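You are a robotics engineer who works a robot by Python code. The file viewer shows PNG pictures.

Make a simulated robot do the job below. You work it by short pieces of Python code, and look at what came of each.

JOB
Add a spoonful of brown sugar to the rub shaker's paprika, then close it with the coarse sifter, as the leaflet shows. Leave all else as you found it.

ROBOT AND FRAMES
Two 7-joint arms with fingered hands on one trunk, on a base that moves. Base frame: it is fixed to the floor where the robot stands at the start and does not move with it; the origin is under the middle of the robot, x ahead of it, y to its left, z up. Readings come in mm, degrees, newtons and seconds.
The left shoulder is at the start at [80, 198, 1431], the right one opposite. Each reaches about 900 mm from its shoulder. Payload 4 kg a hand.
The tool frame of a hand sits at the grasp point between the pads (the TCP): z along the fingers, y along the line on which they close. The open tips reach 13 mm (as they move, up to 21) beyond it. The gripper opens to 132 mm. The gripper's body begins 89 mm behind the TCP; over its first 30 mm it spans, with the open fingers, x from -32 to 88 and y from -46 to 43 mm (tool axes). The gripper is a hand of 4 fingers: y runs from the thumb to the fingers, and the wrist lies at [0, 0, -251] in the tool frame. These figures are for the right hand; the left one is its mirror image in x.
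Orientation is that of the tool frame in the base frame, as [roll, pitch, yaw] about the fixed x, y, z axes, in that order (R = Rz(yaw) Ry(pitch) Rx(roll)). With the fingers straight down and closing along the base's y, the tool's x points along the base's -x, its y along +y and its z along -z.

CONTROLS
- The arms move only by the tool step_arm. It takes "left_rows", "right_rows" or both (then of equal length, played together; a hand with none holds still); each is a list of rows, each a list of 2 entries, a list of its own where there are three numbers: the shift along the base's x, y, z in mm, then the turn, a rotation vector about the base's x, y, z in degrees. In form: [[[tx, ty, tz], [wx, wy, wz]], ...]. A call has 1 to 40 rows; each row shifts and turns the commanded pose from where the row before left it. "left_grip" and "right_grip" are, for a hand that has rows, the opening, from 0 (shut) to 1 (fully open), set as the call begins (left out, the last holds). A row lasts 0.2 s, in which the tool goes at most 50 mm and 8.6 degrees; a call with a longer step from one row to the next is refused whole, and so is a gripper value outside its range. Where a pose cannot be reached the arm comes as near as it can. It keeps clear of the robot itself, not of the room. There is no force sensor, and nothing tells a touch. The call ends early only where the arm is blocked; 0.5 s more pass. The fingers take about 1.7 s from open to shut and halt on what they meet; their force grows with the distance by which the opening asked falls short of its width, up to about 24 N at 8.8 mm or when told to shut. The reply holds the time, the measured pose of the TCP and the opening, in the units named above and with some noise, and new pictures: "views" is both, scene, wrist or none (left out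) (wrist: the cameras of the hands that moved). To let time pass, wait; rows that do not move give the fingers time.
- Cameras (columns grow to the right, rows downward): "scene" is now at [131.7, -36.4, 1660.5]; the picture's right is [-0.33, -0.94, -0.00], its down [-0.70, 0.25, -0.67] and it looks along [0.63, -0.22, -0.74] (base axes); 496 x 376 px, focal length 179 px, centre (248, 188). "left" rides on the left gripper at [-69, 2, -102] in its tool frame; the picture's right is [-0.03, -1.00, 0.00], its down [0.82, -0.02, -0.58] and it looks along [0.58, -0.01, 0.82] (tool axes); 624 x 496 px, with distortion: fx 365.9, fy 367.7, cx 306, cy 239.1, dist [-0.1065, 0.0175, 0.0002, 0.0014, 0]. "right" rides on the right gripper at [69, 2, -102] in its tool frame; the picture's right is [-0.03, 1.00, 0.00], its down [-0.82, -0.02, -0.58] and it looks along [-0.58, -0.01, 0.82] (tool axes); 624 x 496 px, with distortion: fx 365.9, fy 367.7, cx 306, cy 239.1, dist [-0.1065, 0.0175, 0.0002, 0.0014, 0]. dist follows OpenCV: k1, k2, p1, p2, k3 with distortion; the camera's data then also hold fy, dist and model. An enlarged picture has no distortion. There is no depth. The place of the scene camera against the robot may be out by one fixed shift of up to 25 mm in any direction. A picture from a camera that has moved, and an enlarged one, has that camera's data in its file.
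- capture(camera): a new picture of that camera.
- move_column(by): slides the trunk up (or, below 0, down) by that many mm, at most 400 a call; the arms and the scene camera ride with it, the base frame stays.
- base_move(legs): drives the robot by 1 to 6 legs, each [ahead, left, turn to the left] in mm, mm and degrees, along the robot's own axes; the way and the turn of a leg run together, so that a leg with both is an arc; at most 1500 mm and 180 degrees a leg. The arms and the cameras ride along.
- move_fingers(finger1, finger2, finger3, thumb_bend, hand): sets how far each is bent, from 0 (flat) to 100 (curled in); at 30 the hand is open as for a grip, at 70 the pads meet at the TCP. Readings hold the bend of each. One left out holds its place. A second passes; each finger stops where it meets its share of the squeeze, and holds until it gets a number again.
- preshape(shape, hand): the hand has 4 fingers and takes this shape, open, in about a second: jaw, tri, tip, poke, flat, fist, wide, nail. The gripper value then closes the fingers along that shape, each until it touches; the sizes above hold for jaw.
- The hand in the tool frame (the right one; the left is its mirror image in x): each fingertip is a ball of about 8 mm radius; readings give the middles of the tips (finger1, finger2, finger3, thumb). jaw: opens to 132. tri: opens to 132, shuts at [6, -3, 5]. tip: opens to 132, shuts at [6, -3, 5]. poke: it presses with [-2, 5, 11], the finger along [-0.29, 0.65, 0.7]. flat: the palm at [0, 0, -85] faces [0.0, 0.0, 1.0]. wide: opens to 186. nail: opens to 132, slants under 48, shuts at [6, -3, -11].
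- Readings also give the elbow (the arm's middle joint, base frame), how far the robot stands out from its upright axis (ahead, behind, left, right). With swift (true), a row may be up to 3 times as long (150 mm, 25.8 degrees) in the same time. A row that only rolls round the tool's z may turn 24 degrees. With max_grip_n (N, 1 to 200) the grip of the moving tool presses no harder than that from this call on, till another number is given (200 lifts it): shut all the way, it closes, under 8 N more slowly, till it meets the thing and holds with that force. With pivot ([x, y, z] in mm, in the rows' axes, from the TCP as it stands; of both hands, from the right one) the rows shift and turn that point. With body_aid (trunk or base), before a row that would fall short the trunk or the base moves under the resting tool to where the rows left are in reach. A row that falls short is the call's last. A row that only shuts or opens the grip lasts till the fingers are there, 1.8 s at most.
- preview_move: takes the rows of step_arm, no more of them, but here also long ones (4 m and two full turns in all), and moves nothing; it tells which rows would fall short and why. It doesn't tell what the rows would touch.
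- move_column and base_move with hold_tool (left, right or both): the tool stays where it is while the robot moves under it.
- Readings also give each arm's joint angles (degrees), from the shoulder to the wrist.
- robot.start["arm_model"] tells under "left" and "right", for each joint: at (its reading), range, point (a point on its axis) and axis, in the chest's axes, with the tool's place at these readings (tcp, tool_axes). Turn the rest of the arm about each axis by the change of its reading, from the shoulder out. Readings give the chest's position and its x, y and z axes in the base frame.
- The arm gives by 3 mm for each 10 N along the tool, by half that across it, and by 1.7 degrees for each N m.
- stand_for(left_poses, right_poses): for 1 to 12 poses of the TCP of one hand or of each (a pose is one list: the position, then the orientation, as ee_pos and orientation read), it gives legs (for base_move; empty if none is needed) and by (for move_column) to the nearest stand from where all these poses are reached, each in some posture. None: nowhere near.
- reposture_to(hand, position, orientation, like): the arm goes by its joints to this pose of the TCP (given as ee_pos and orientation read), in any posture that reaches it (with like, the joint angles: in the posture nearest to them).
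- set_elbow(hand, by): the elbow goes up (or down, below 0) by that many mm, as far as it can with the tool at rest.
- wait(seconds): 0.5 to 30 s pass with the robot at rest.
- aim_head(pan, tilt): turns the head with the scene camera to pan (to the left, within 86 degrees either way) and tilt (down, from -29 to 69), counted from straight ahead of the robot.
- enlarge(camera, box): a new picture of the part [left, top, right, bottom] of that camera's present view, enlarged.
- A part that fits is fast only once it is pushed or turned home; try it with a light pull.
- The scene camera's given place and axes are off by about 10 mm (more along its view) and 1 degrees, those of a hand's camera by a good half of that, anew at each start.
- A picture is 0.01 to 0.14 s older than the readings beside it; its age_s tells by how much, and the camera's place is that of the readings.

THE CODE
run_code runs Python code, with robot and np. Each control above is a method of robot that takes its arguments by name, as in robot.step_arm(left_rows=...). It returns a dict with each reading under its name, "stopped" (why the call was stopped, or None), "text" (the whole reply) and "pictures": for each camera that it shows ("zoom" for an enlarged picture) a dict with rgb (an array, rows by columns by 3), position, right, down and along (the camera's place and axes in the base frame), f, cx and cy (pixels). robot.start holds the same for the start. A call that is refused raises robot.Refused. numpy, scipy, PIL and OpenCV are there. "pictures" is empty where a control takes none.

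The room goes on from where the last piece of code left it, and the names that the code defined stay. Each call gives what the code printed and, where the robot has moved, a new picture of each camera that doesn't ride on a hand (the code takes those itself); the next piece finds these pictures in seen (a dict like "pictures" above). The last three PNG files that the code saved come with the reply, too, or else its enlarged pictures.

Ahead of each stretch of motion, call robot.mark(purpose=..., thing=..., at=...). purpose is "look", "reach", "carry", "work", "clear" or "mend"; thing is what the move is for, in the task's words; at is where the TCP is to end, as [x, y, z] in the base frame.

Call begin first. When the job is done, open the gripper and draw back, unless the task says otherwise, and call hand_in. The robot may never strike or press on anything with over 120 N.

Request:
begin()

```text
The code runs in /workdir/runs/start0.
t: 0.0
left_ee_pos: [388.4, -7.0, 1002.5]
left_orientation: [180.0, 0.0, -179.9]
left_gripper_width: 131.7
left_shape: jaw
left_bend: [30.0, 30.0, 30.0, 30.0]
left_fingertips: [[-17.8, 73.9, 4.7], [18.5, 73.8, 4.9], [18.1, -74.0, 3.6], [-18.3, -74.6, 5.6]]
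left_joint angles: [-33.7, -13.3, 45.8, 84.9, 108.1, 161.5, -128.2]
left_elbow: [149.2, 152.1, 1143.6]
right_ee_pos: [357.3, -291.5, 1000.4]
right_orientation: [-180.0, 0.0, 180.0]
right_gripper_width: 131.7
right_shape: jaw
right_bend: [30.0, 30.0, 30.0, 30.0]
right_fingertips: [[18.2, 73.9, 5.8], [-17.9, 74.7, 5.0], [-17.6, -74.1, 5.8], [18.5, -73.5, 5.4]]
right_joint angles: [18.5, -39.5, 64.2, 89.2, 62.3, -150.6, -46.2]
right_elbow: [74.2, -198.3, 1164.3]
trunk travel left (down, up): [-840.0, 0.0]
robot x, y, heading: [-3.2, -1.9, 0.3]
stands out: [483.0, 275.0, 298.0, 373.0]
chest position: [1.4, -1.4, 1430.2]
chest axes: [[1.0, 0.0, -0.0012], [0.0, 1.0, 0.0006], [0.0012, -0.0006, 1.0]]
head pan, tilt: [-19.5, 47.9]
at 0 s; pictures: scene
```

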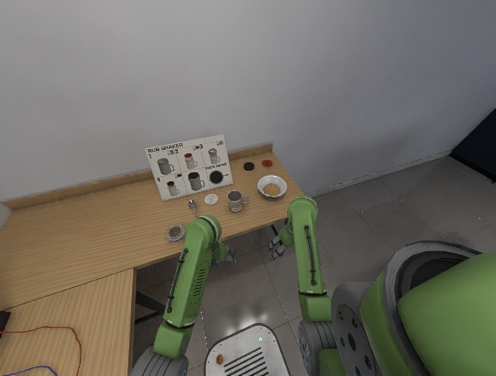

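```python
from PIL import Image
import json
def save(p,name,scale=1):
    im=Image.fromarray(np.asarray(p['rgb']).astype('uint8'))
    if scale!=1: im=im.resize((int(im.width*scale),int(im.height*scale)),Image.LANCZOS)
    im.save(name)
def meta(p): return {k:v for k,v in p.items() if k!='rgb'}
print(robot.start.keys())
print(meta(robot.start['pictures']['scene']))
r=robot.enlarge(camera='scene',box=[140,128,240,204]); print(r['text']); z1=r['pictures']['zoom']; print(meta(z1), z1['rgb'].shape); save(z1,'a.png',2)
r=robot.enlarge(camera='scene',box=[215,145,300,220]); z2=r['pictures']['zoom']; save(z2,'b.png',2)
r=robot.enlarge(camera='scene',box=[155,180,245,248]); z3=r['pictures']['zoom']; save(z3,'c.png',2)
```

```text
dict_keys(['stopped', 'text', 't', 'left_ee_pos', 'left_orientation', 'left_gripper_width', 'left_shape', 'left_bend', 'left_fingertips', 'left_joint angles', 'left_elbow', 'right_ee_pos', 'right_orientation', 'right_gripper_width', 'right_shape', 'right_bend', 'right_fingertips', 'right_joint angles', 'right_elbow', 'trunk travel left (down, up)', 'robot x, y, heading', 'stands out', 'chest position', 'chest axes', 'head pan, tilt', 'pictures', 'arm_model'])
{'position': array([ 131.7,  -36.4, 1660.5]), 'right': array([-3.346e-01, -9.424e-01, -2.000e-04]), 'down': array([-0.7002,  0.2487, -0.6693]), 'along': array([ 0.6307, -0.2238, -0.743 ]), 'f': 179.3, 'cx': 248.0, 'cy': 188.0, 'age_s': 0.042}
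4.95 times; it has an f, cx and cy of its own
{'position': array([ 131.7,  -36.4, 1660.5]), 'right': array([-3.346e-01, -9.424e-01, -2.000e-04]), 'down': array([-0.7002,  0.2487, -0.6693]), 'along': array([ 0.6307, -0.2238, -0.743 ]), 'f': 887.2, 'cx': 534.9, 'cy': 296.8, 'age_s': 0.042} (376, 496, 3)
at 0 s; pictures: a.png, b.png, c.png
```

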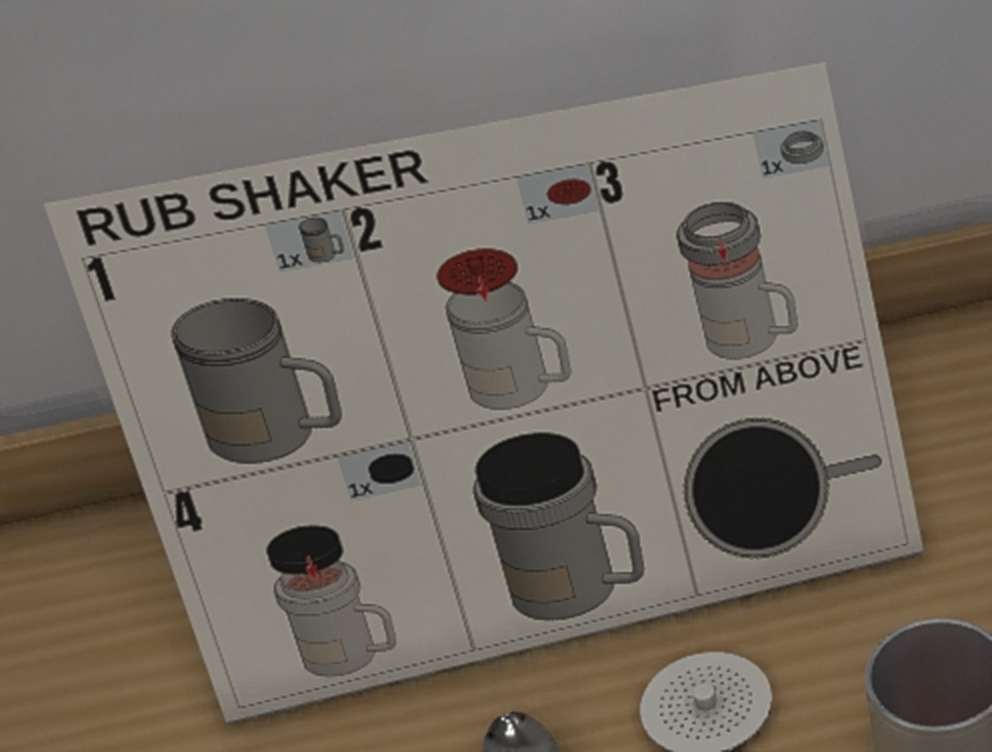

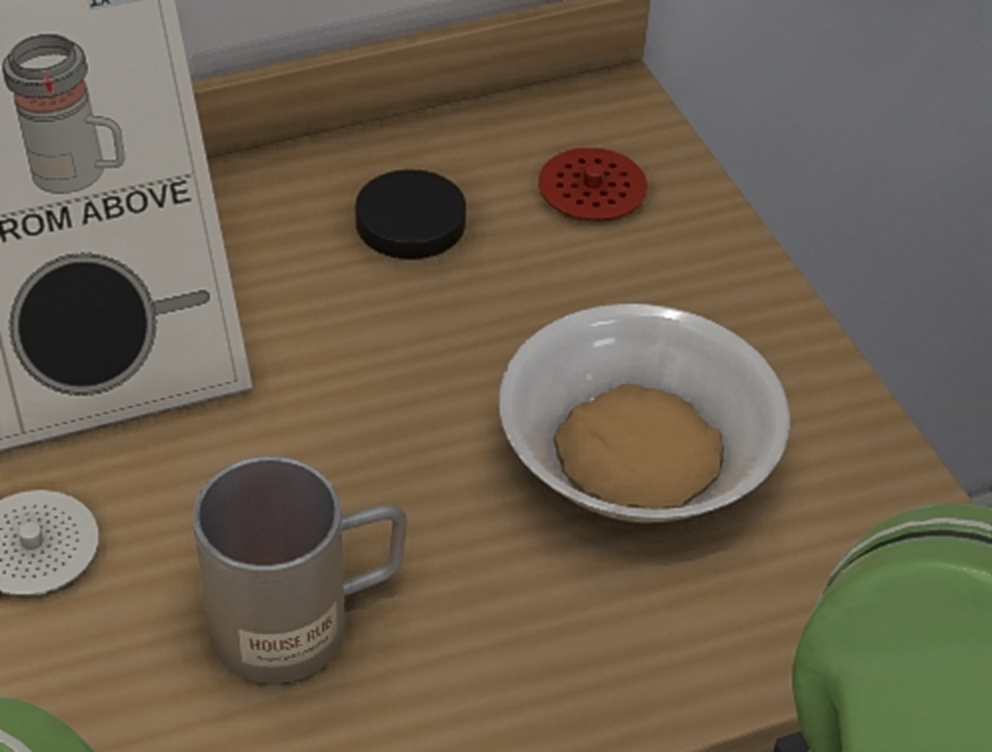

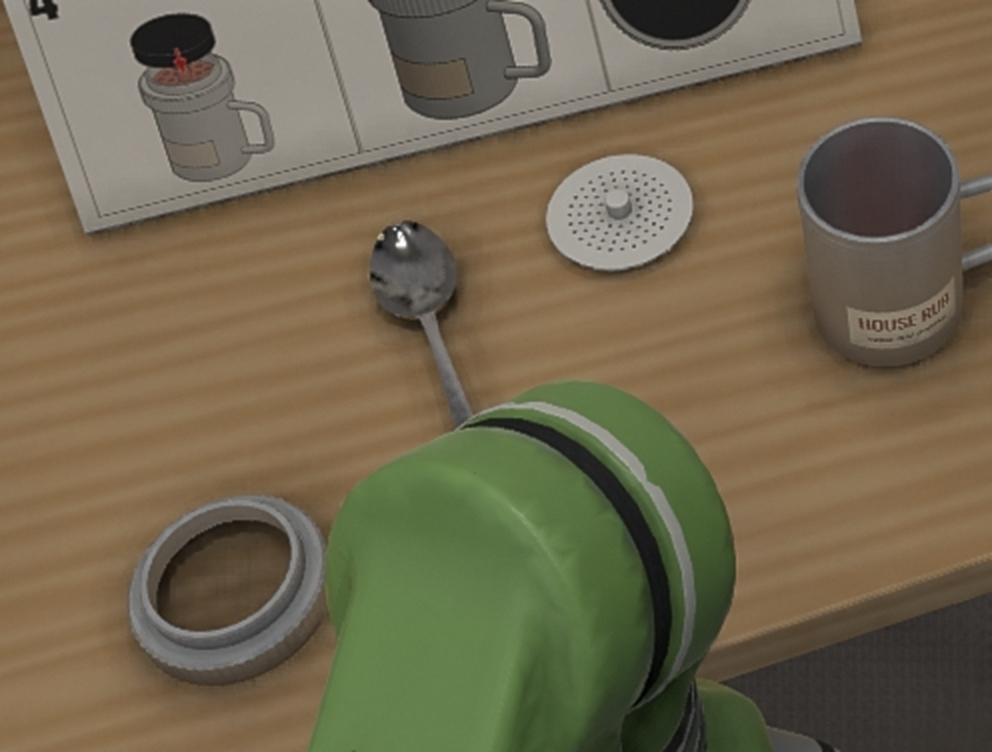

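```python
r=robot.enlarge(camera='scene',box=[175,135,235,180]); save(r['pictures']['zoom'],'a.png',2)
pl=robot.capture(camera='left')['pictures']['left']; pr=robot.capture(camera='right')['pictures']['right']
print(meta(pl),meta(pr))
save(pl,'b.png',1.5); save(pr,'c.png',1.5)
print(robot.start['arm_model'])
```

```text
{'position': array([ 458.7,   -6.3, 1102.3]), 'right': array([ 0.0244, -0.9997,  0.0013]), 'down': array([-0.8151, -0.0192,  0.579 ]), 'along': array([-0.5788, -0.0152, -0.8154]), 'f': 365.9, 'cx': 306.0, 'cy': 239.1, 'fy': 367.7, 'dist': array([-0.1065,  0.0175,  0.0002,  0.0014,  0.    ]), 'model': 'radial', 'age_s': 0.037} {'position': array([ 288.3, -289.1, 1102.9]), 'right': array([ 2.500e-02,  9.997e-01, -5.000e-04]), 'down': array([ 0.8158, -0.0201,  0.5779]), 'along': array([ 0.5777, -0.0148, -0.816 ]), 'f': 365.9, 'cx': 306.0, 'cy': 239.1, 'fy': 367.7, 'dist': array([-0.1065,  0.0175,  0.0002,  0.0014,  0.    ]), 'model': 'radial', 'age_s': 0.048}
{'left': {'at': [-33.74, -13.27, 45.8, 84.92, 108.06, 161.47, -128.2], 'range': [[-107.0, 107.0], [-66.0, 124.0], [-26.0, 95.0], [2.0, 147.0], [-164.0, 164.0], [-164.0, 164.0], [-172.0, 172.0]], 'point': [[78.1, 198.5, 100.2], [78.3, 198.4, 0.1], [46.4, 219.7, -163.4], [146.9, 152.6, -285.4], [232.8, 95.3, -272.3], [385.8, -6.9, -176.4], [385.9, -7.0, -246.4]], 'axis': [[-0.0012, 0.0006, 1.0], [-0.5554, -0.8316, -0.0002], [-0.5554, -0.8316, -0.0002], [-0.5554, -0.8316, -0.0002], [-0.7374, 0.4926, -0.4622], [-0.5362, 0.6808, 0.4989], [-0.0015, 0.0007, 1.0]], 'slides': [False, False, False, False, False, False, False], 'tcp': [386.1, -7.1, -427.7], 'tool_axes': [[-1.0, 0.0, -0.0015], [-0.0001, 1.0, -0.0007], [0.0015, -0.0007, -1.0]]}, 'right': {'at': [18.51, -39.5, 64.17, 89.15, 62.27, -150.56, -46.24],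 'range': [[-107.0, 107.0], [-66.0, 124.0], [-26.0, 95.0], [2.0, 147.0], [-164.0, 164.0], [-164.0, 164.0], [-172.0, 172.0]], 'point': [[78.1, -196.6, 100.4], [78.3, -196.6, 0.4], [-22.9, -162.8, -129.4], [74.8, -195.5, -266.8], [173.3, -228.5, -260.2], [353.2, -288.7, -176.1], [353.3, -288.8, -246.1]], 'axis': [[0.0012, -0.0006, -1.0], [-0.3174, -0.9483, 0.0002], [-0.3174, -0.9483, 0.0002], [-0.3174, -0.9483, 0.0002], [0.867, -0.2901, 0.4052], [0.6002, -0.626, -0.498], [0.0022, -0.0014, -1.0]], 'slides': [False, False, False, False, False, False, False], 'tcp': [353.7, -289.1, -427.5], 'tool_axes': [[-1.0, -0.0002, -0.0022], [-0.0002, 1.0, -0.0014], [0.0022, -0.0014, -1.0]]}}
at 0 s; pictures: a.png, b.png, c.png
```

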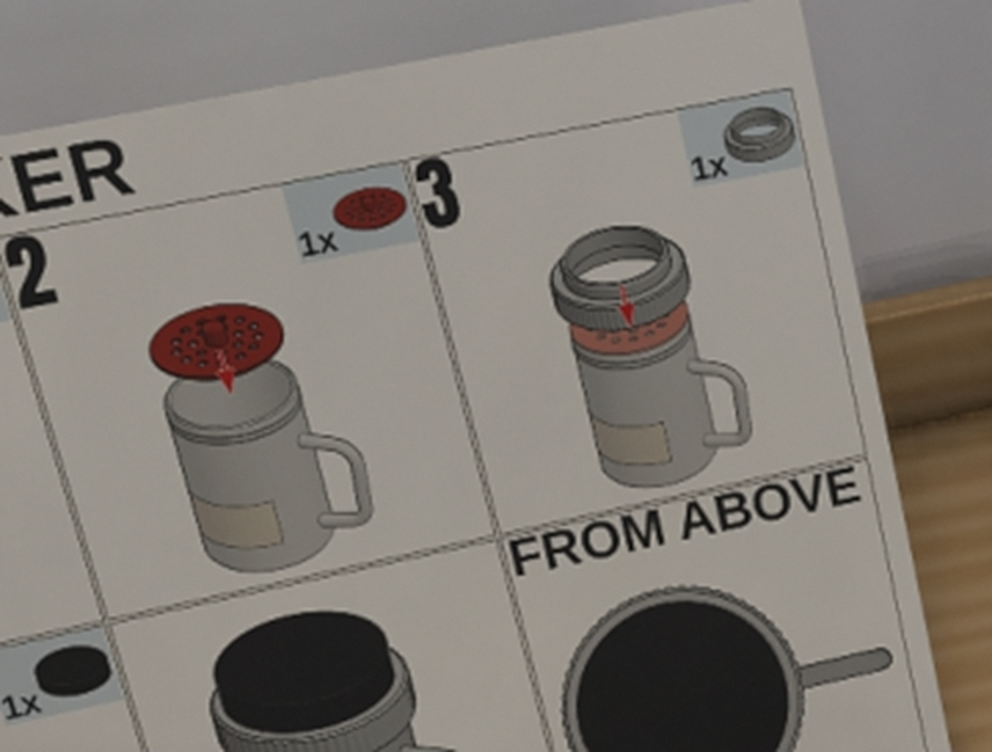

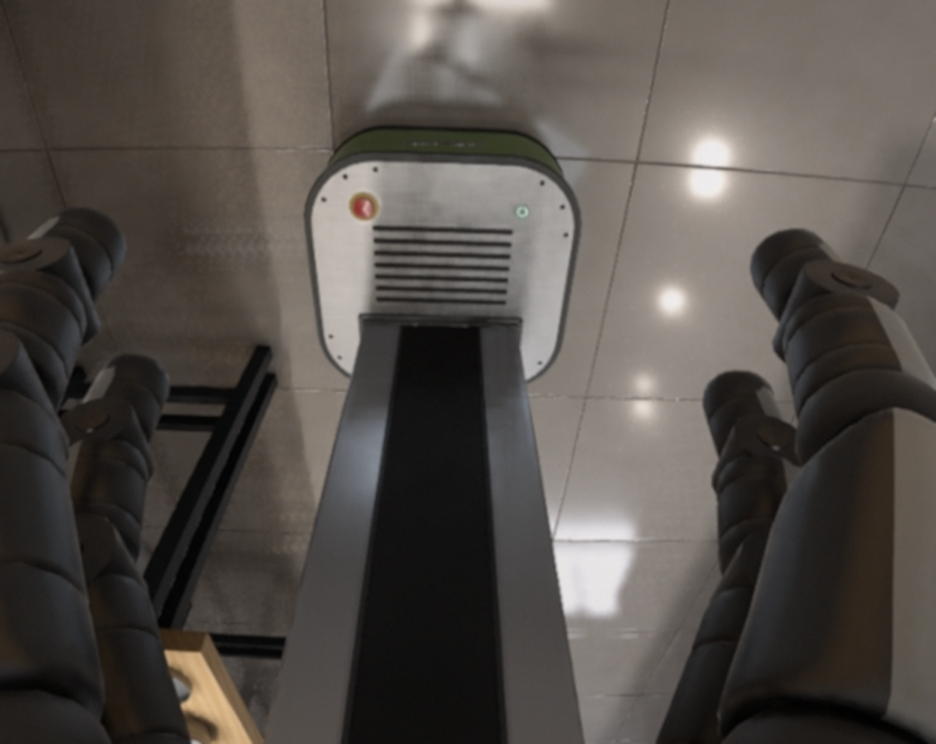

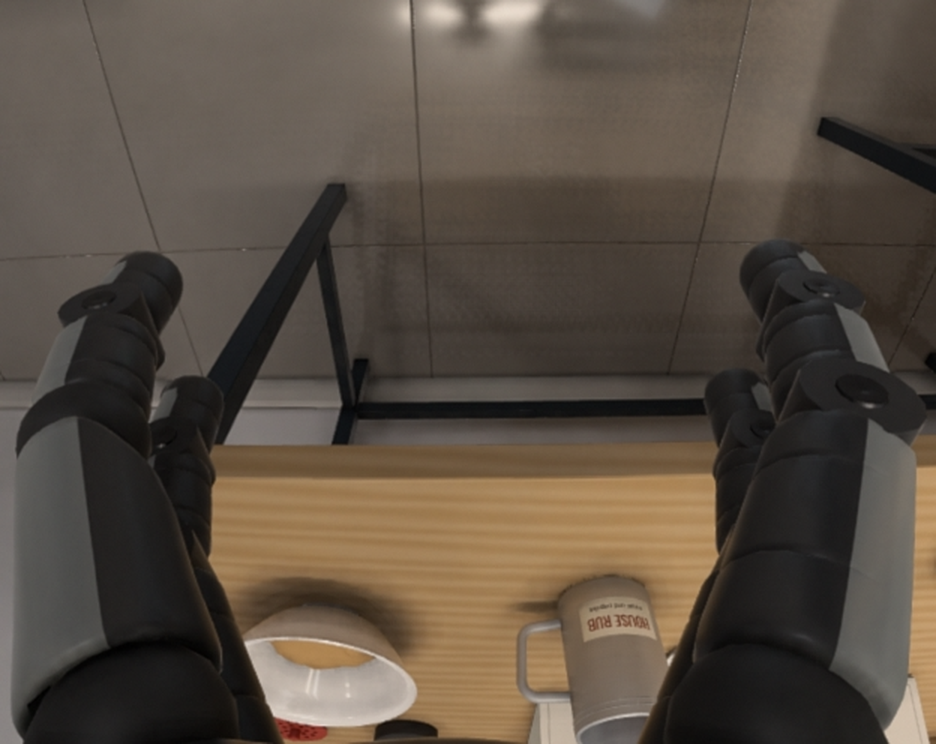

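```python
import cv2
from scipy.spatial.transform import Rotation as Rot
np.set_printoptions(precision=1,suppress=True)
def ray(p,u,v):
    if 'dist' in p and p.get('dist') is not None:
        K=np.array([[p['f'],0,p['cx']],[0,p.get('fy',p['f']),p['cy']],[0,0,1.]])
        x,y=cv2.undistortPoints(np.array([[[u,v]]],float),K,np.array(p['dist'],float))[0,0]
    else:
        x=(u-p['cx'])/p['f']; y=(v-p['cy'])/p.get('fy',p['f'])
    d=x*np.array(p['right'])+y*np.array(p['down'])+np.array(p['along'])
    return np.array(p['position'],float),d/np.linalg.norm(d)
def onz(p,u,v,z):
    o,d=ray(p,u,v); return o+d*(z-o[2])/d[2]
def proj(p,X):
    X=np.atleast_2d(np.array(X,float))-np.array(p['position'])
    c=np.stack([X@np.array(p['right']),X@np.array(p['down']),X@np.array(p['along'])],1)
    x=c[:,0]/c[:,2]; y=c[:,1]/c[:,2]
    if p.get('dist') is not None:
        k1,k2,p1,p2,k3=p['dist']; r2=x*x+y*y; s=1+k1*r2+k2*r2**2+k3*r2**3
        x,y=x*s+2*p1*x*y+p2*(r2+2*x*x), y*s+p1*(r2+2*y*y)+2*p2*x*y
    return np.stack([p['f']*x+p['cx'],p.get('fy',p['f'])*y+p['cy']],1)
def tri(*obs):
    A=np.zeros((3,3));b=np.zeros(3);R=[]
    for p,u,v in obs:
        o,d=ray(p,u,v);M=np.eye(3)-np.outer(d,d);A+=M;b+=M@o;R.append((o,M))
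    X=np.linalg.solve(A,b)
    return X,[round(float(np.linalg.norm(M@(X-o))),1) for o,M in R]
r=robot.enlarge(camera='right',box=[320,366,484,496]); zr=r['pictures']['zoom']; save(zr,'a.png',1.5); print(meta(zr),zr['rgb'].shape)
r=robot.enlarge(camera='scene',box=[212,180,262,218]); zs=r['pictures']['zoom']; save(zs,'b.png',2); print(meta(zs))
r=robot.enlarge(camera='right',box=[140,366,304,496]); zr2=r['pictures']['zoom']; save(zr2,'c.png',1.5)
```

```text
{'position': array([ 288.3, -289.1, 1102.9]), 'right': array([ 0.,  1., -0.]), 'down': array([ 0.8, -0. ,  0.6]), 'along': array([ 0.6, -0. , -0.8]), 'f': 1222.2, 'cx': -32.6, 'cy': -427.4, 'age_s': 0.048} (497, 624, 3)
{'position': array([ 131.7,  -36.4, 1660.5]), 'right': array([-0.3, -0.9, -0. ]), 'down': array([-0.7,  0.2, -0.7]), 'along': array([ 0.6, -0.2, -0.7]), 'f': 1774.4, 'cx': 356.8, 'cy': 79.2, 'age_s': 0.042}
at 0 s; pictures: a.png, b.png, c.png
```

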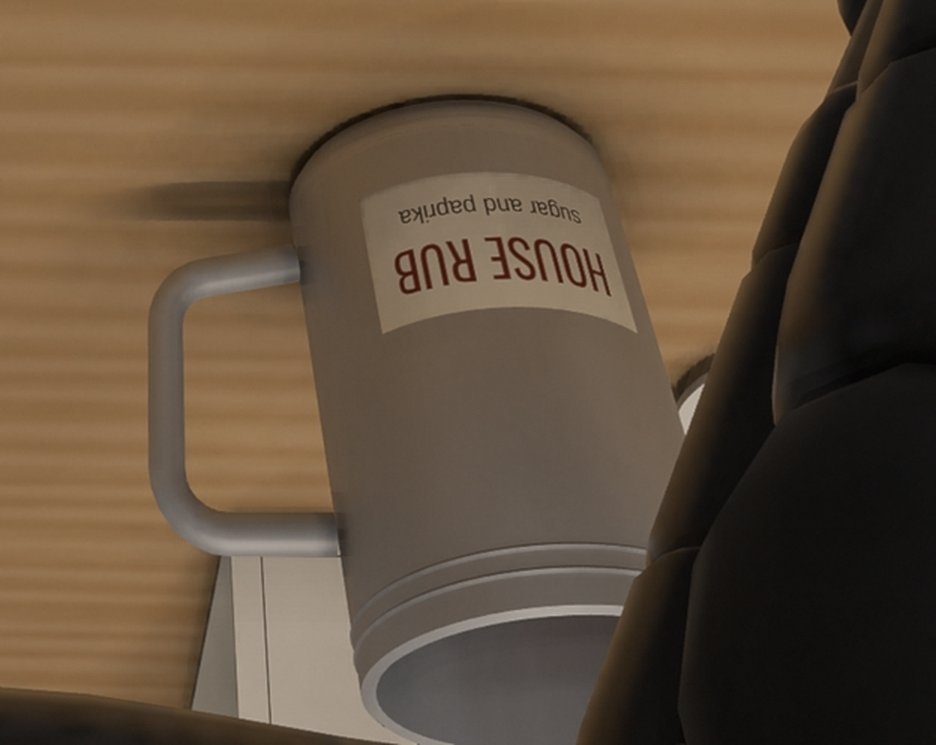

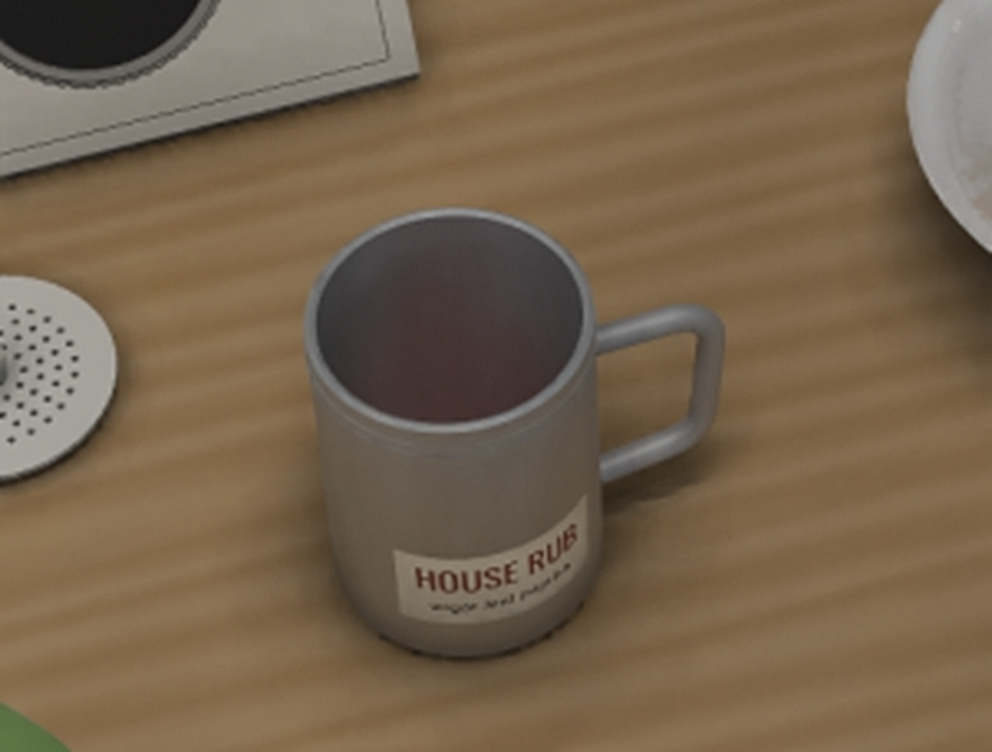

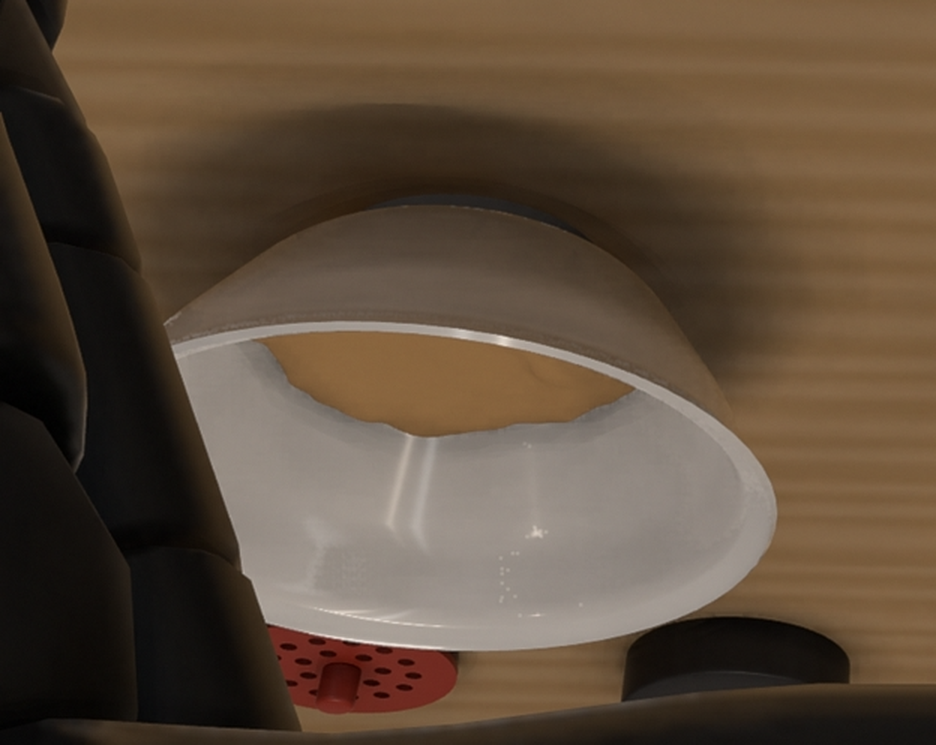

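```python
for a,b in [((394,549),(637,332)),((587,494),(383,333)),((401,612),(598,198)),((586,556),(361,200)),((598,340),(339,535)),((602,470),(299,264))]:
    print(tri((zs,a[0]/2,a[1]/2),(zr,b[0]/1.5,b[1]/1.5)))
print('knob',tri((z2,593/2,176/2),(zr2,337/1.5,705/1.5)))
for z in [820,830,840,850,860,870]:
    print(z,onz(zs,470/2,657/2,z),onz(zr,462/1.5,98/1.5,z))
```

```text
(array([ 681.5, -147. ,  900.8]), [8.4, 8.4])
(array([ 680.3, -200.8,  901.4]), [8.3, 8.3])
(array([ 682.5, -146.8,  870.4]), [8.1, 8.1])
(array([ 682.5, -199.9,  870.5]), [8.0, 8.0])
(array([ 705.6, -213. ,  930.6]), [7.6, 7.6])
(array([ 706.6, -212.5,  872.7]), [7.5, 7.5])
knob (array([ 983.4, -487.6,  867.4]), [9.7, 9.7])
820 [ 689.3 -161.1  820. ] [ 731.5 -165.1  820. ]
830 [ 682.7 -159.6  830. ] [ 715.8 -169.4  830. ]
840 [ 676.  -158.1  840. ] [ 700.2 -173.8  840. ]
850 [ 669.4 -156.6  850. ] [ 684.5 -178.2  850. ]
860 [ 662.8 -155.2  860. ] [ 668.8 -182.6  860. ]
870 [ 656.1 -153.7  870. ] [ 653.2 -187.   870. ]
at 0 s; pictures: none, as the robot has not moved
```

```python
S0=robot.start['pictures']['scene']
zt=855
for n,p,u,v,z in [('white',z3,620/2,212/2,zt+3),('spoon bowl',z3,413/2,270/2,zt+5),('spoon neck',z3,428/2,318/2,zt+8),('spoon vis end',z3,464/2,420/2,zt+10),('ring',z3,228/2,575/2,zt+20),('red',z2,593/2,184/2,zt+3),('cap',z2,411/2,206/2,zt+15),('bowl rim',z2,645/2,411/2,zt+55),('sugar',z2,640/2,446/2,zt+20),('mug',zs,451/2,320/2,zt+110),('leaf R',z2,251/2,390/2,zt),('leaf L',z3,86/2,234/2,zt),
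  ('edge',z3,990/2,557/2,zt),('edge2',z3,712/2,645/2,zt),('side',z2,968/2,497/2,zt),('side back',z2,643/2,60/2,zt)]:
    print(n,onz(p,u,v,z))
for u,v in [(135,268),(131,370),(0,310)]: print(onz(S0,u,v,zt))
def diam(p,a,b,z): return np.linalg.norm(onz(p,*a,z)-onz(p,*b,z))
print('mug',diam(zs,(306/2,325/2),(596/2,315/2),zt+110),'red',diam(z2,(539/2,184/2),(648/2,185/2),zt),'cap',diam(z2,(356/2,208/2),(467/2,208/2),zt+15),'bowl',diam(z2,(500/2,405/2),(790/2,420/2),zt+55),'ring',diam(z3,(128/2,600/2),(328/2,560/2),zt+15))
```

```text
white [802.6 -52.  858. ]
spoon bowl [799.   53.9 860. ]
spoon neck [764.4  50.7 863. ]
spoon vis end [698.   42.9 865. ]
ring [645.6 151.7 875. ]
red [ 983.7 -478.6  858. ]
cap [ 990.9 -348.5  870. ]
bowl rim [ 736.9 -398.2  910. ]
sugar [ 740.8 -400.7  875. ]
mug [ 692.4 -164.8  965. ]
leaf R [ 878.5 -203.5  855. ]
leaf L [882.8 209.9 855. ]
edge [ 552.6 -168.9  855. ]
edge2 [552.9 -40.4 855. ]
side [ 655.9 -573.7  855. ]
side back [1104.1 -571.8  855. ]
[541.  335.7 855. ]
[210.  328.1 855. ]
[546.6 803.2 855. ]
mug 73.39542013598403 red 74.91149664791438 cap 73.94483540905286 bowl 163.79729733086154 ring 85.01121291549707
at 0 s; pictures: none, as the robot has not moved
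```

```python
from scipy.optimize import least_squares
AM=robot.start['arm_model']
def fk(hand,q):
    m=AM[hand]; R=np.eye(3); t=np.zeros(3); pts=[]
    for i in range(7):
        p=np.array(m['point'][i]); a=np.array(m['axis'][i]); a=a/np.linalg.norm(a)
        pts.append(R@p+t)
        Ri=Rot.from_rotvec(a*np.radians(q[i]-m['at'][i])).as_matrix()
        t=t+R@(p-Ri@p); R=R@Ri
    return R@np.array(m['tcp'])+t, R@np.array(m['tool_axes']).T, np.array(pts)
def ik(hand,pos,R,chest,q0,yaw=0):
    m=AM[hand]; lo,hi=np.array(m['range']).T
    Rc=Rot.from_euler('z',yaw,degrees=True).as_matrix()
    pl=Rc.T@(np.array(pos)-np.array(chest)); Rl=Rc.T@R
    q0=np.clip(q0,lo+1.01,hi-1.01)
    def f(q):
        p,Rq,_=fk(hand,q)
        return np.r_[p-pl, 5*np.degrees(Rot.from_matrix(Rq@Rl.T).as_rotvec()), 0.01*(q-q0)]
    s=least_squares(f,q0,bounds=(lo+1,hi-1))
    return s.x, np.linalg.norm(s.fun[:6])
def Rz(a): return Rot.from_euler('z',a,degrees=True).as_matrix()
def Ry(a): return Rot.from_euler('y',a,degrees=True).as_matrix()
def Rx(a): return Rot.from_euler('x',a,degrees=True).as_matrix()
RD=Rot.from_euler('xyz',[180,0,180],degrees=True).as_matrix()
def eul(R): return Rot.from_matrix(R).as_euler('xyz',degrees=True)
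def RofE(e): return Rot.from_euler('xyz',e,degrees=True).as_matrix()
def spoonR(yaw,pitch,roll=0): return Rz(yaw)@Ry(pitch)@Rx(roll)@RD
def sp(P,yaw,pitch,roll=0,L=115):
    R=spoonR(yaw,pitch,roll); return np.array(P)-R@np.array([-L,0,8]),R
rp={'spoon':([685,40,865],spoonR(7,0)),
 'scoop':sp([745,-400,875],-90,45),'level':sp([745,-405,930],-90,0),'over':sp([700,-172,990],-90,0),'pour':sp([700,-172,980],-90,75),
 'red':([984,-485,872],spoonR(0,0)),'cap':([990,-355,868],spoonR(0,0)),'top':([700,-172,1000],spoonR(0,0))}
lp={'ring':([650,145,868],spoonR(0,0)),'top':([700,-172,1000],spoonR(0,0))}
r=robot.stand_for(left_poses=[list(map(float,np.r_[p,eul(R)])) for p,R in lp.values()],right_poses=[list(map(float,np.r_[p,eul(R)])) for p,R in rp.values()])
print(r)
for ch in [(330,-170,1430),(330,-170,1350),(380,-170,1430)]:
    print(ch); q=np.array(AM['right']['at'])
    for n,(p,R) in rp.items():
        q,e=ik('right',p,R,ch,q); print('  ',n,q,round(e,1))
    q=np.array(AM['left']['at'])
    for n,(p,R) in lp.items():
        q,e=ik('left',p,R,ch,q); print('  L',n,q,round(e,1))
# floor obstacles
print('foot R',onz(pr,335/1.5,186/1.5,30),onz(pr,215/1.5,400/1.5,30),'foot L',onz(pr,825/1.5,120/1.5,30), 'base front', onz(pl,445/1.5,157/1.5,250),onz(pl,308/1.5,210/1.5,250),onz(pl,580/1.5,215/1.5,250))
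```

```text
{'stopped': None, 'text': 'legs: None\nby: None', 'legs': None, 'by': None, 'pictures': {}}
(330, -170, 1430)
   spoon [ -55.8   17.    25.6   43.9   33.  -104.7   -8.3] 0.0
   scoop [  21.9  -29.1   72.    45.3   90.2 -131.    30.6] 0.0
   level [ -12.8  -33.6   71.2   60.9   42.2 -122.2   55. ] 0.0
   over [ -46.7  -15.5   76.7   41.1   46.  -128.2   92.6] 0.0
   pour [   5.1  -44.7   69.9   68.5  115.1 -118.    42.1] 0.0
   red [ 11.6  62.  -12.1  18.9  22.7 -79.6 -79. ] 12.8
   cap [ -1.2  61.6 -12.1  18.8  22.6 -79.4 -66.3] 10.1
   top [ -33.7   83.2  -25.     3.    32.2 -102.9  -24.2] 182.4
  L ring [  25.8  -28.9   31.    95.1  139.   120.1 -156.8] 0.0
  L top [ -34.5  -20.1   52.8   83.1  112.8  156.3 -122.8] 0.0
(330, -170, 1350)
   spoon [ -55.8   11.4   38.4   49.    42.5 -122.6    1.2] 0.0
   scoop [  21.9  -37.2   91.4   41.    98.2 -140.4   42.2] 0.0
   level [ -12.8  -39.6   88.1   58.    50.8 -135.6   63.6] 0.0
   over [ -46.7  -16.1   92.6   32.3   54.  -139.9  100.6] 0.0
   pour [   5.1  -52.3   84.6   70.5  118.2 -121.5   53. ] 0.0
   red [  11.6   47.3   11.    27.8   32.8 -104.2  -68.9] 0.0
   cap [  -1.2   44.3   14.1   28.3   33.1 -104.9  -55.8] 0.0
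   top [ -33.7  -37.1   94.    58.1   65.2 -153.9    8.9] 0.0
  L ring [  25.8  -34.    43.3  100.3  125.   141.3 -170.8] 0.0
  L top [ -34.5  -32.7   87.2   63.2  106.7  163.  -128.9] 0.0
(380, -170, 1430)
   spoon [ -60.9    8.8   31.3   48.7   34.5 -107.7   -1.7] 0.0
   scoop [  25.3  -41.4   75.7   53.8   92.  -134.8   30.4] 0.0
   level [ -15.   -45.4   72.7   71.1   42.2 -122.1   57.1] 0.0
   over [ -52.   -25.3   81.4   47.2   46.9 -129.7   98.9] 0.0
   pour [   6.1  -55.7   69.6   78.5  115.6 -119.1   41.1] 0.0
   red [ 12.7  34.   13.5  33.7  29.8 -97.7 -72.9] 0.0
   cap [ -1.3  31.3  15.8  34.4  30.  -98.  -58.8] 0.0
   top [ -38.9  -43.8   78.5   73.2   52.7 -138.1    1.5] 0.0
  L ring [  31.4  -36.7   30.5  102.   140.2  117.9 -161.1] 0.0
  L top [ -39.7  -29.    54.9   90.4  111.4  157.9 -119. ] 0.0
foot R [ 623.3 -544.8   30. ] [1162.9 -945.    30. ] foot L [503.5 410.8  30. ] base front [229.6   8.6 250. ] [142.  229.9 250. ] [ 143.  -211.5  250. ]
at 0 s; pictures: scene
```

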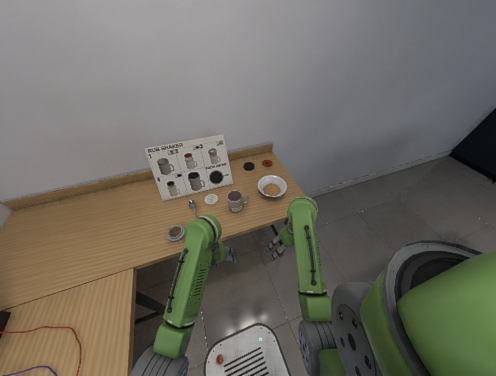

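```python
def PL(p,R): return [float(x) for x in np.r_[p,eul(R)]]
for names in [['spoon'],['spoon','red'],['spoon','red','cap','top'],['spoon','scoop','level'],['spoon','over','pour'],['spoon','scoop','level','over','pour','red','cap','top']]:
    r=robot.stand_for(right_poses=[PL(*rp[n]) for n in names]); print(names,r['text'].replace('\n',' '))
r=robot.stand_for(left_poses=[PL(*lp[n]) for n in lp]); print(r['text'])
r=robot.stand_for(left_poses=[PL(*lp[n]) for n in lp],right_poses=[PL(*rp[n]) for n in ['red','spoon']]); print(r['text'])
```

```text
['spoon'] legs: [[150.0, 150.0, 0.0]] by: -100.0
['spoon', 'red'] legs: [[525.0, 0.0, 0.0]] by: -100.0
['spoon', 'red', 'cap', 'top'] legs: [[450.0, -225.0, 0.0], [0.0, 0.0, 30.0]] by: 0.0
['spoon', 'scoop', 'level'] legs: [[300.0, -75.0, 0.0]] by: 0.0
['spoon', 'over', 'pour'] legs: [[150.0, 0.0, 0.0], [0.0, 0.0, 15.0]] by: -100.0
['spoon', 'scoop', 'level', 'over', 'pour', 'red', 'cap', 'top'] legs: [[300.0, -450.0, 0.0], [0.0, 0.0, 60.0]] by: -100.0
legs: [[225.0, -150.0, 0.0]]
by: 0.0
legs: [[450.0, -225.0, 0.0], [0.0, 0.0, 30.0]]
by: 0.0
at 0 s; pictures: scene
```

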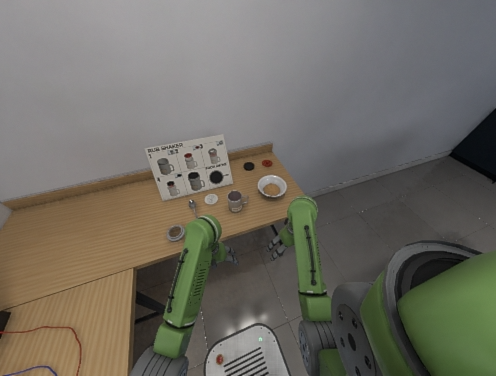

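```python
ST={'r':robot.start}
def upd(r):
    ST['r']=r; return r
def cur(hand):
    r=ST['r']; return np.array(r[hand+'_ee_pos'],float),RofE(r[hand+'_orientation'])
def rv(R): return np.degrees(Rot.from_matrix(R).as_rotvec())
def path(p0,R0,wps,v=35,w=7,blend=25,n=None,ease=True):
    """dense polyline through wps with rounded corners -> list of poses, one per row"""
    P=[np.array(p0,float)]+[np.array(p,float) for p,_ in wps]; Rs=[R0]+[R for _,R in wps]
    pts=[];qs=[]
    for i in range(len(P)-1):
        d=rv(Rs[i+1]@Rs[i].T); L=max(np.linalg.norm(P[i+1]-P[i])/v,np.linalg.norm(d)/w,1e-3)
        m=max(1,int(round(L*40)))
        for k in range(m):
            s=k/m; pts.append(P[i]+(P[i+1]-P[i])*s); qs.append(Rot.from_matrix(Rot.from_rotvec(np.radians(d*s)).as_matrix()@Rs[i]).as_quat())
    pts.append(P[-1]); qs.append(Rot.from_matrix(Rs[-1]).as_quat())
    pts=np.array(pts); qs=np.array(qs)
    for i in range(1,len(qs)):
        if qs[i]@qs[i-1]<0: qs[i]*=-1
    N=len(pts); h=int(blend/v*40)
    if h>0 and len(wps)>1:
        p2=pts.copy(); q2=qs.copy()
        for i in range(N):
            k=min(h,i,N-1-i); p2[i]=pts[i-k:i+k+1].mean(0); q2[i]=qs[i-k:i+k+1].mean(0)
        pts,qs=p2,q2
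    T=(N-1)/40
    if n is None: n=max(1,int(np.ceil(T+(2 if ease and T>1.5 else (1 if ease and T>0.5 else 0)))))
    wt=np.ones(n)
    if ease and n>=5: wt[0]=wt[-1]=0.35; wt[1]=wt[-2]=0.75
    elif ease and n>=3: wt[0]=wt[-1]=0.55
    s=np.cumsum(wt)/wt.sum()*(N-1); out=[]
    for x in s:
        i=min(int(x),N-2); f=x-i
        out.append((pts[i]*(1-f)+pts[i+1]*f,Rot.from_quat(qs[i]*(1-f)+qs[i+1]*f).as_matrix()))
    return out
def torows(p0,R0,poses):
    rows=[];p,R=p0,R0
    for q,Q in poses:
        rows.append([[float(x) for x in q-p],[float(x) for x in rv(Q@R.T)]]); p,R=q,Q
    return rows
CMD={}
def plan(hand,wps,**k):
    p0,R0=CMD.get(hand) or cur(hand)
    return torows(p0,R0,path(p0,R0,wps,**k))
def show(r,hands=('left','right')):
    print('t',r['t'],'stopped',r['stopped'],'chest',r['chest position'])
    for h in hands: print(h,r[h+'_ee_pos'],r[h+'_orientation'],'w',r[h+'_gripper_width'],'q',r[h+'_joint angles'],'elb',r[h+'_elbow'])
def go(hand,wps,grip=None,views='none',extra={},pad=0,**k):
    rows=plan(hand,wps,**k)+[[[0,0,0],[0,0,0]]]*pad
    a={hand+'_rows':rows,'views':views}; a.update(extra)
    if grip is not None: a[hand+'_grip']=grip
    r=upd(robot.step_arm(**a)); show(r,[hand])
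    if r['stopped']: CMD.pop(hand,None); print(r['text'])
    else: CMD[hand]=(np.array(wps[-1][0],float),wps[-1][1])
    p,R=cur(hand); print('  err',p-wps[-1][0],rv(R@wps[-1][1].T),'rows',len(rows))
    return r
def pv(hand,wps,**k):
    r=robot.preview_move(**{hand+'_rows':plan(hand,wps,**k)}); print(r['text']); return r
RLpark=Rx(-25)@Rz(90)@RD
pv('left',[([320,410,1020],RLpark)],v=45,w=8)
print(ik('left',[320,410,1020],RLpark,[0,0,1430],np.array(AM['left']['at'])))
```

```text
left hand would fall short: row 7, 8, 9, 10, 11, 12, 13, 14 (row 7: the arm would meet the robot's body; short by 17.0 mm and 4.0 degrees; another posture of the arm reaches the last pose; with body_aid the robot looks for a place from which the rows are in reach)
left fingertips at the last pose, as now bent (base frame): [[245.0, 424.0, 1007.0], [245.0, 391.0, 1022.0], [393.0, 391.0, 1023.0], [393.0, 424.0, 1007.0]]
(array([  52.8,  -26.4,   90.3,   34.5,  123.4,  163. , -120.8]), np.float64(0.005247226521655051))
at 0 s; pictures: scene
```

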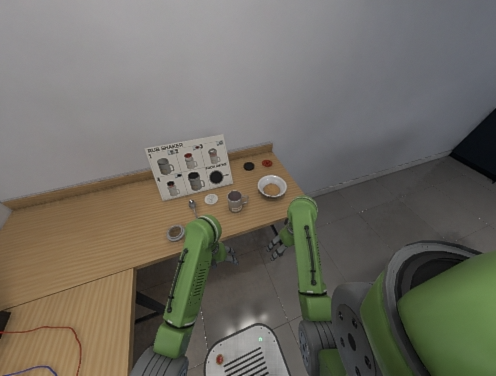

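```python
for P,R in [([400,380,1000],Rx(-20)@Rz(90)@RD),([400,380,970],Rx(-15)@Rz(90)@RD),([380,380,980],Rz(90)@RD),([400,380,990],Rx(-20)@Ry(-20)@Rz(90)@RD),([420,380,1000],Rx(-25)@Ry(-25)@Rz(90)@RD)]:
    print(P,ik('left',P,R,[0,0,1430],np.array(AM['left']['at'])))
    pv('left',[(P,R)],v=45,w=8)
```

```text
[400, 380, 1000] (array([  39.8,  -12.9,   63.5,   55.2,  123.9,  163. , -106.7]), np.float64(0.003141690330480634))
every row is in reach
left fingertips at the last pose, as now bent (base frame): [[326.0, 394.0, 989.0], [326.0, 361.0, 1001.0], [474.0, 360.0, 1001.0], [474.0, 394.0, 989.0]]
[400, 380, 970] (array([  37.5,   -7. ,   41.9,   74.3,  120. ,  163. , -105.5]), np.float64(0.0013989270170976834))
every row is in reach
left fingertips at the last pose, as now bent (base frame): [[326.0, 395.0, 960.0], [326.0, 361.0, 969.0], [474.0, 360.0, 969.0], [474.0, 395.0, 960.0]]
[380, 380, 980] (array([  31.1,  -11.4,   33.7,   94.8,  108.8,  160.6, -102.3]), np.float64(0.0025619950726838417))
every row is in reach
left fingertips at the last pose, as now bent (base frame): [[305.0, 397.0, 975.0], [305.0, 361.0, 975.0], [453.0, 361.0, 975.0], [453.0, 397.0, 975.0]]
[400, 380, 990] (array([ 48.1, -10.2,  29.6,  95.1, 151.3, 146.6, -91.3]), np.float64(0.004501686428084236))
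every row is in reach
left fingertips at the last pose, as now bent (base frame): [[332.0, 386.0, 956.0], [332.0, 352.0, 968.0], [471.0, 369.0, 1016.0], [471.0, 403.0, 1004.0]]
[420, 380, 1000] (array([ 49.8,  -8.9,  30.3,  91.4, 162.1, 141.6, -85.3]), np.float64(0.004585885548278549))
every row is in reach
left fingertips at the last pose, as now bent (base frame): [[354.0, 380.0, 959.0], [354.0, 348.0, 975.0], [488.0, 374.0, 1031.0], [488.0, 407.0, 1016.0]]
at 0 s; pictures: scene
```

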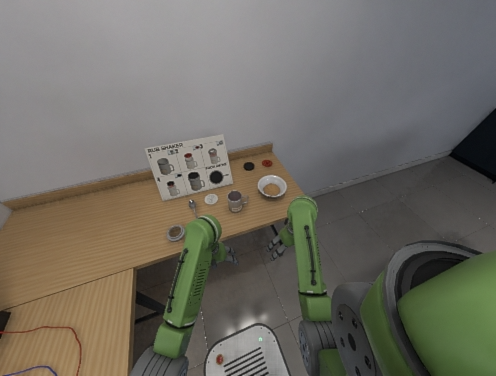

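```python
RLpark=Rx(-20)@Rz(90)@RD
robot.mark(purpose='reach',thing='ring (left hand to its side of the table)',at=[400,380,1000])
r=go('left',[([400,380,1000],RLpark)],v=42,w=7.5)
r=robot.enlarge(camera='scene',box=[160,188,236,246]); z4=r['pictures']['zoom']; save(z4,'a.png',2)
```

```text
t 4.0 stopped None chest [1.4, 1.0, 1434.3]
left [400.3, 377.9, 999.0] [-179.9, -20.2, -90.1] w 131.7 q [39.9, -16.6, 71.5, 47.8, 132.5, 153.2, -98.9] elb [163.7, 269.0, 1206.5]
  err [ 0.3 -2.1 -1. ] [-0.2 -0.1 -0.1] rows 15
at 4 s; pictures: scene, a.png
```

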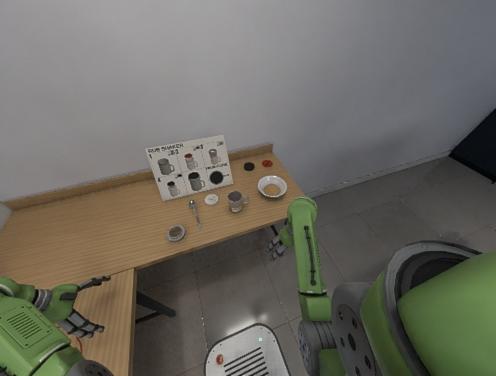

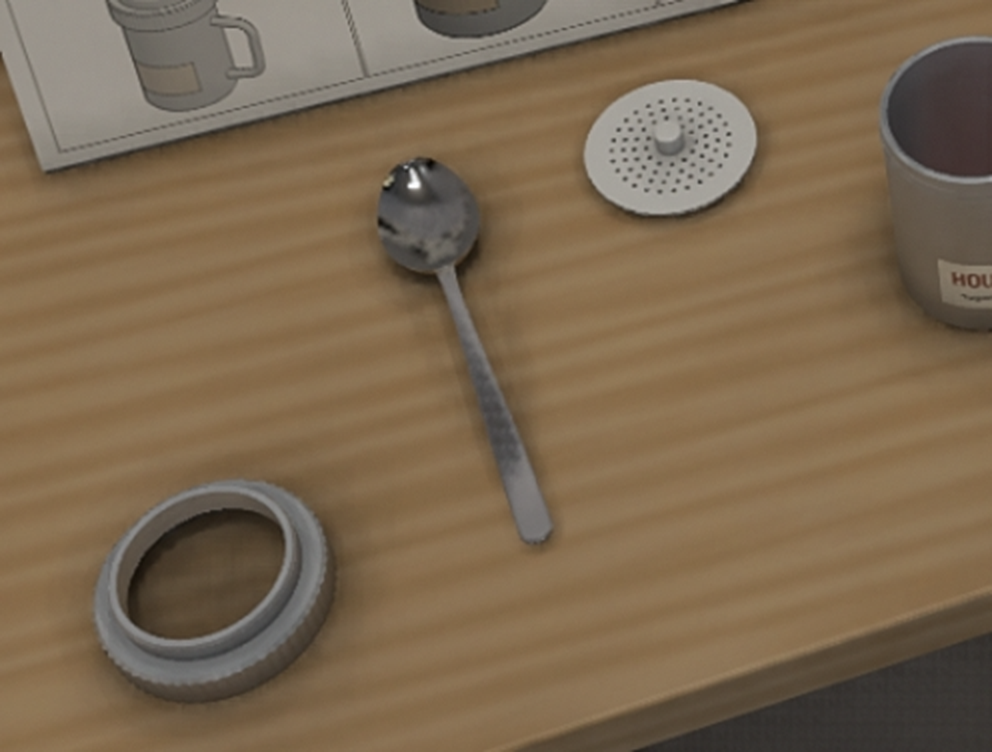

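```python
print('spoon tip',onz(z4,418/2,157/2,865),'end',onz(z4,537/2,542/2,857))
robot.mark(purpose='reach',thing='spoon (drive up to the table)',at=[680,-380,1000])
r=upd(robot.base_move(legs=[[320,-90,0]])); CMD.clear(); show(r); print(r['robot x, y, heading'])
pl1=robot.capture(camera='left')['pictures']['left']; pr1=robot.capture(camera='right')['pictures']['right']
save(pl1,'b.png',1.5); save(pr1,'c.png',1.5)
```

```text
spoon tip [828.3  53.  865. ] end [629.3  36.6 857. ]
t 6.6 stopped None chest [313.2, -88.4, 1432.2]
left [712.2, 288.8, 1000.8] [-179.8, -20.2, -90.1] w 131.7 q [39.9, -16.9, 71.7, 47.8, 132.4, 153.3, -99.0] elb [477.6, 178.7, 1205.6]
right [669.0, -377.4, 1003.4] [-179.9, 0.1, 180.0] w 131.7 q [18.6, -39.2, 63.5, 89.3, 61.9, -150.1, -46.7] elb [392.5, -284.6, 1163.8]
[316.2, -88.1, -0.0]
at 7 s; pictures: scene, b.png, c.png
```

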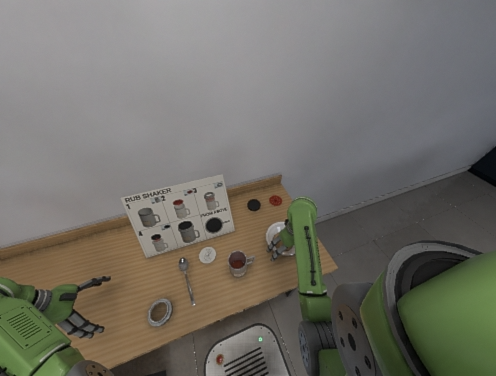

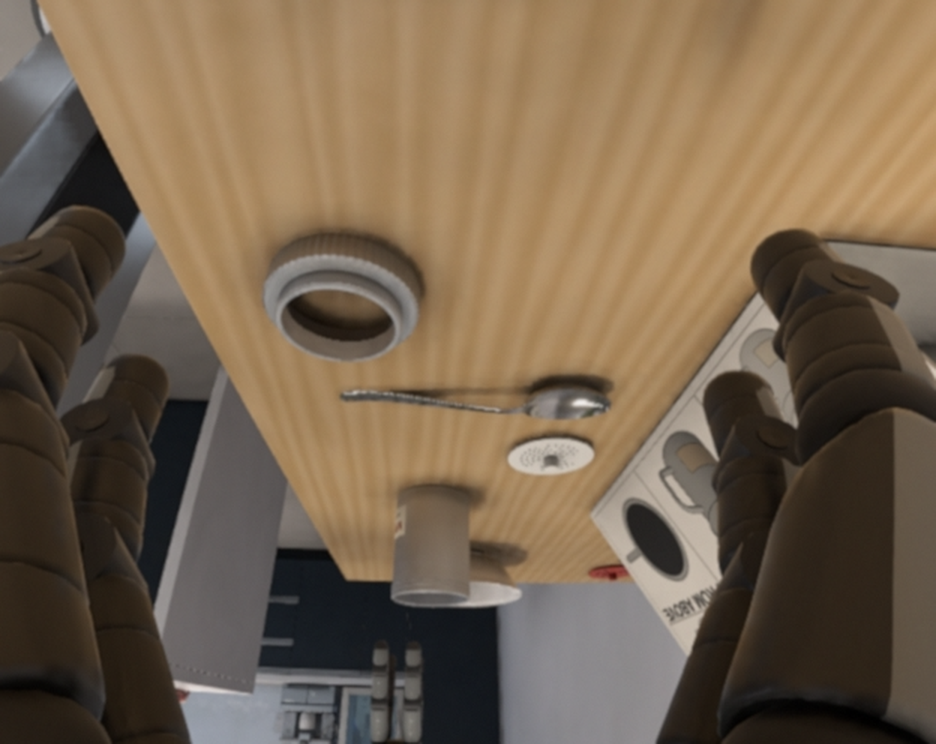

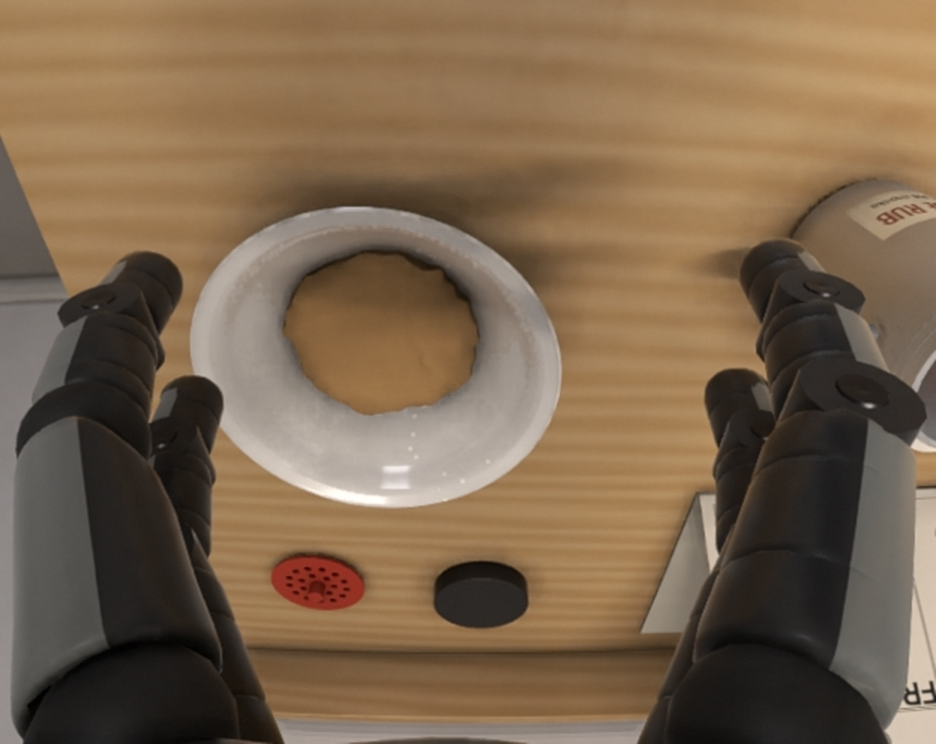

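```python
def zoom(cam,box,name=None,s=1.5):
    p=robot.enlarge(camera=cam,box=box)['pictures']['zoom']
    if name: save(p,name,s)
    return p
S1=robot.capture(camera='scene')['pictures']['scene']
zl_sp=zoom('left',[218,200,418,359],'a.png')
zs_sp=zoom('scene',[142,243,232,331],'b.png',2)
zl_ring=zoom('left',[165,140,295,250],'c.png')
print(meta(S1)); print(zl_sp['rgb'].shape,zs_sp['rgb'].shape,zl_ring['rgb'].shape)
```

```text
{'position': array([ 443.2, -123.1, 1663.4]), 'right': array([-0.3, -0.9,  0. ]), 'down': array([-0.7,  0.2, -0.7]), 'along': array([ 0.6, -0.2, -0.7]), 'f': 179.3, 'cx': 248.0, 'cy': 188.0, 'age_s': 0.024}
(497, 624, 3) (376, 496, 3) (497, 624, 3)
at 7 s; pictures: a.png, b.png, c.png
```

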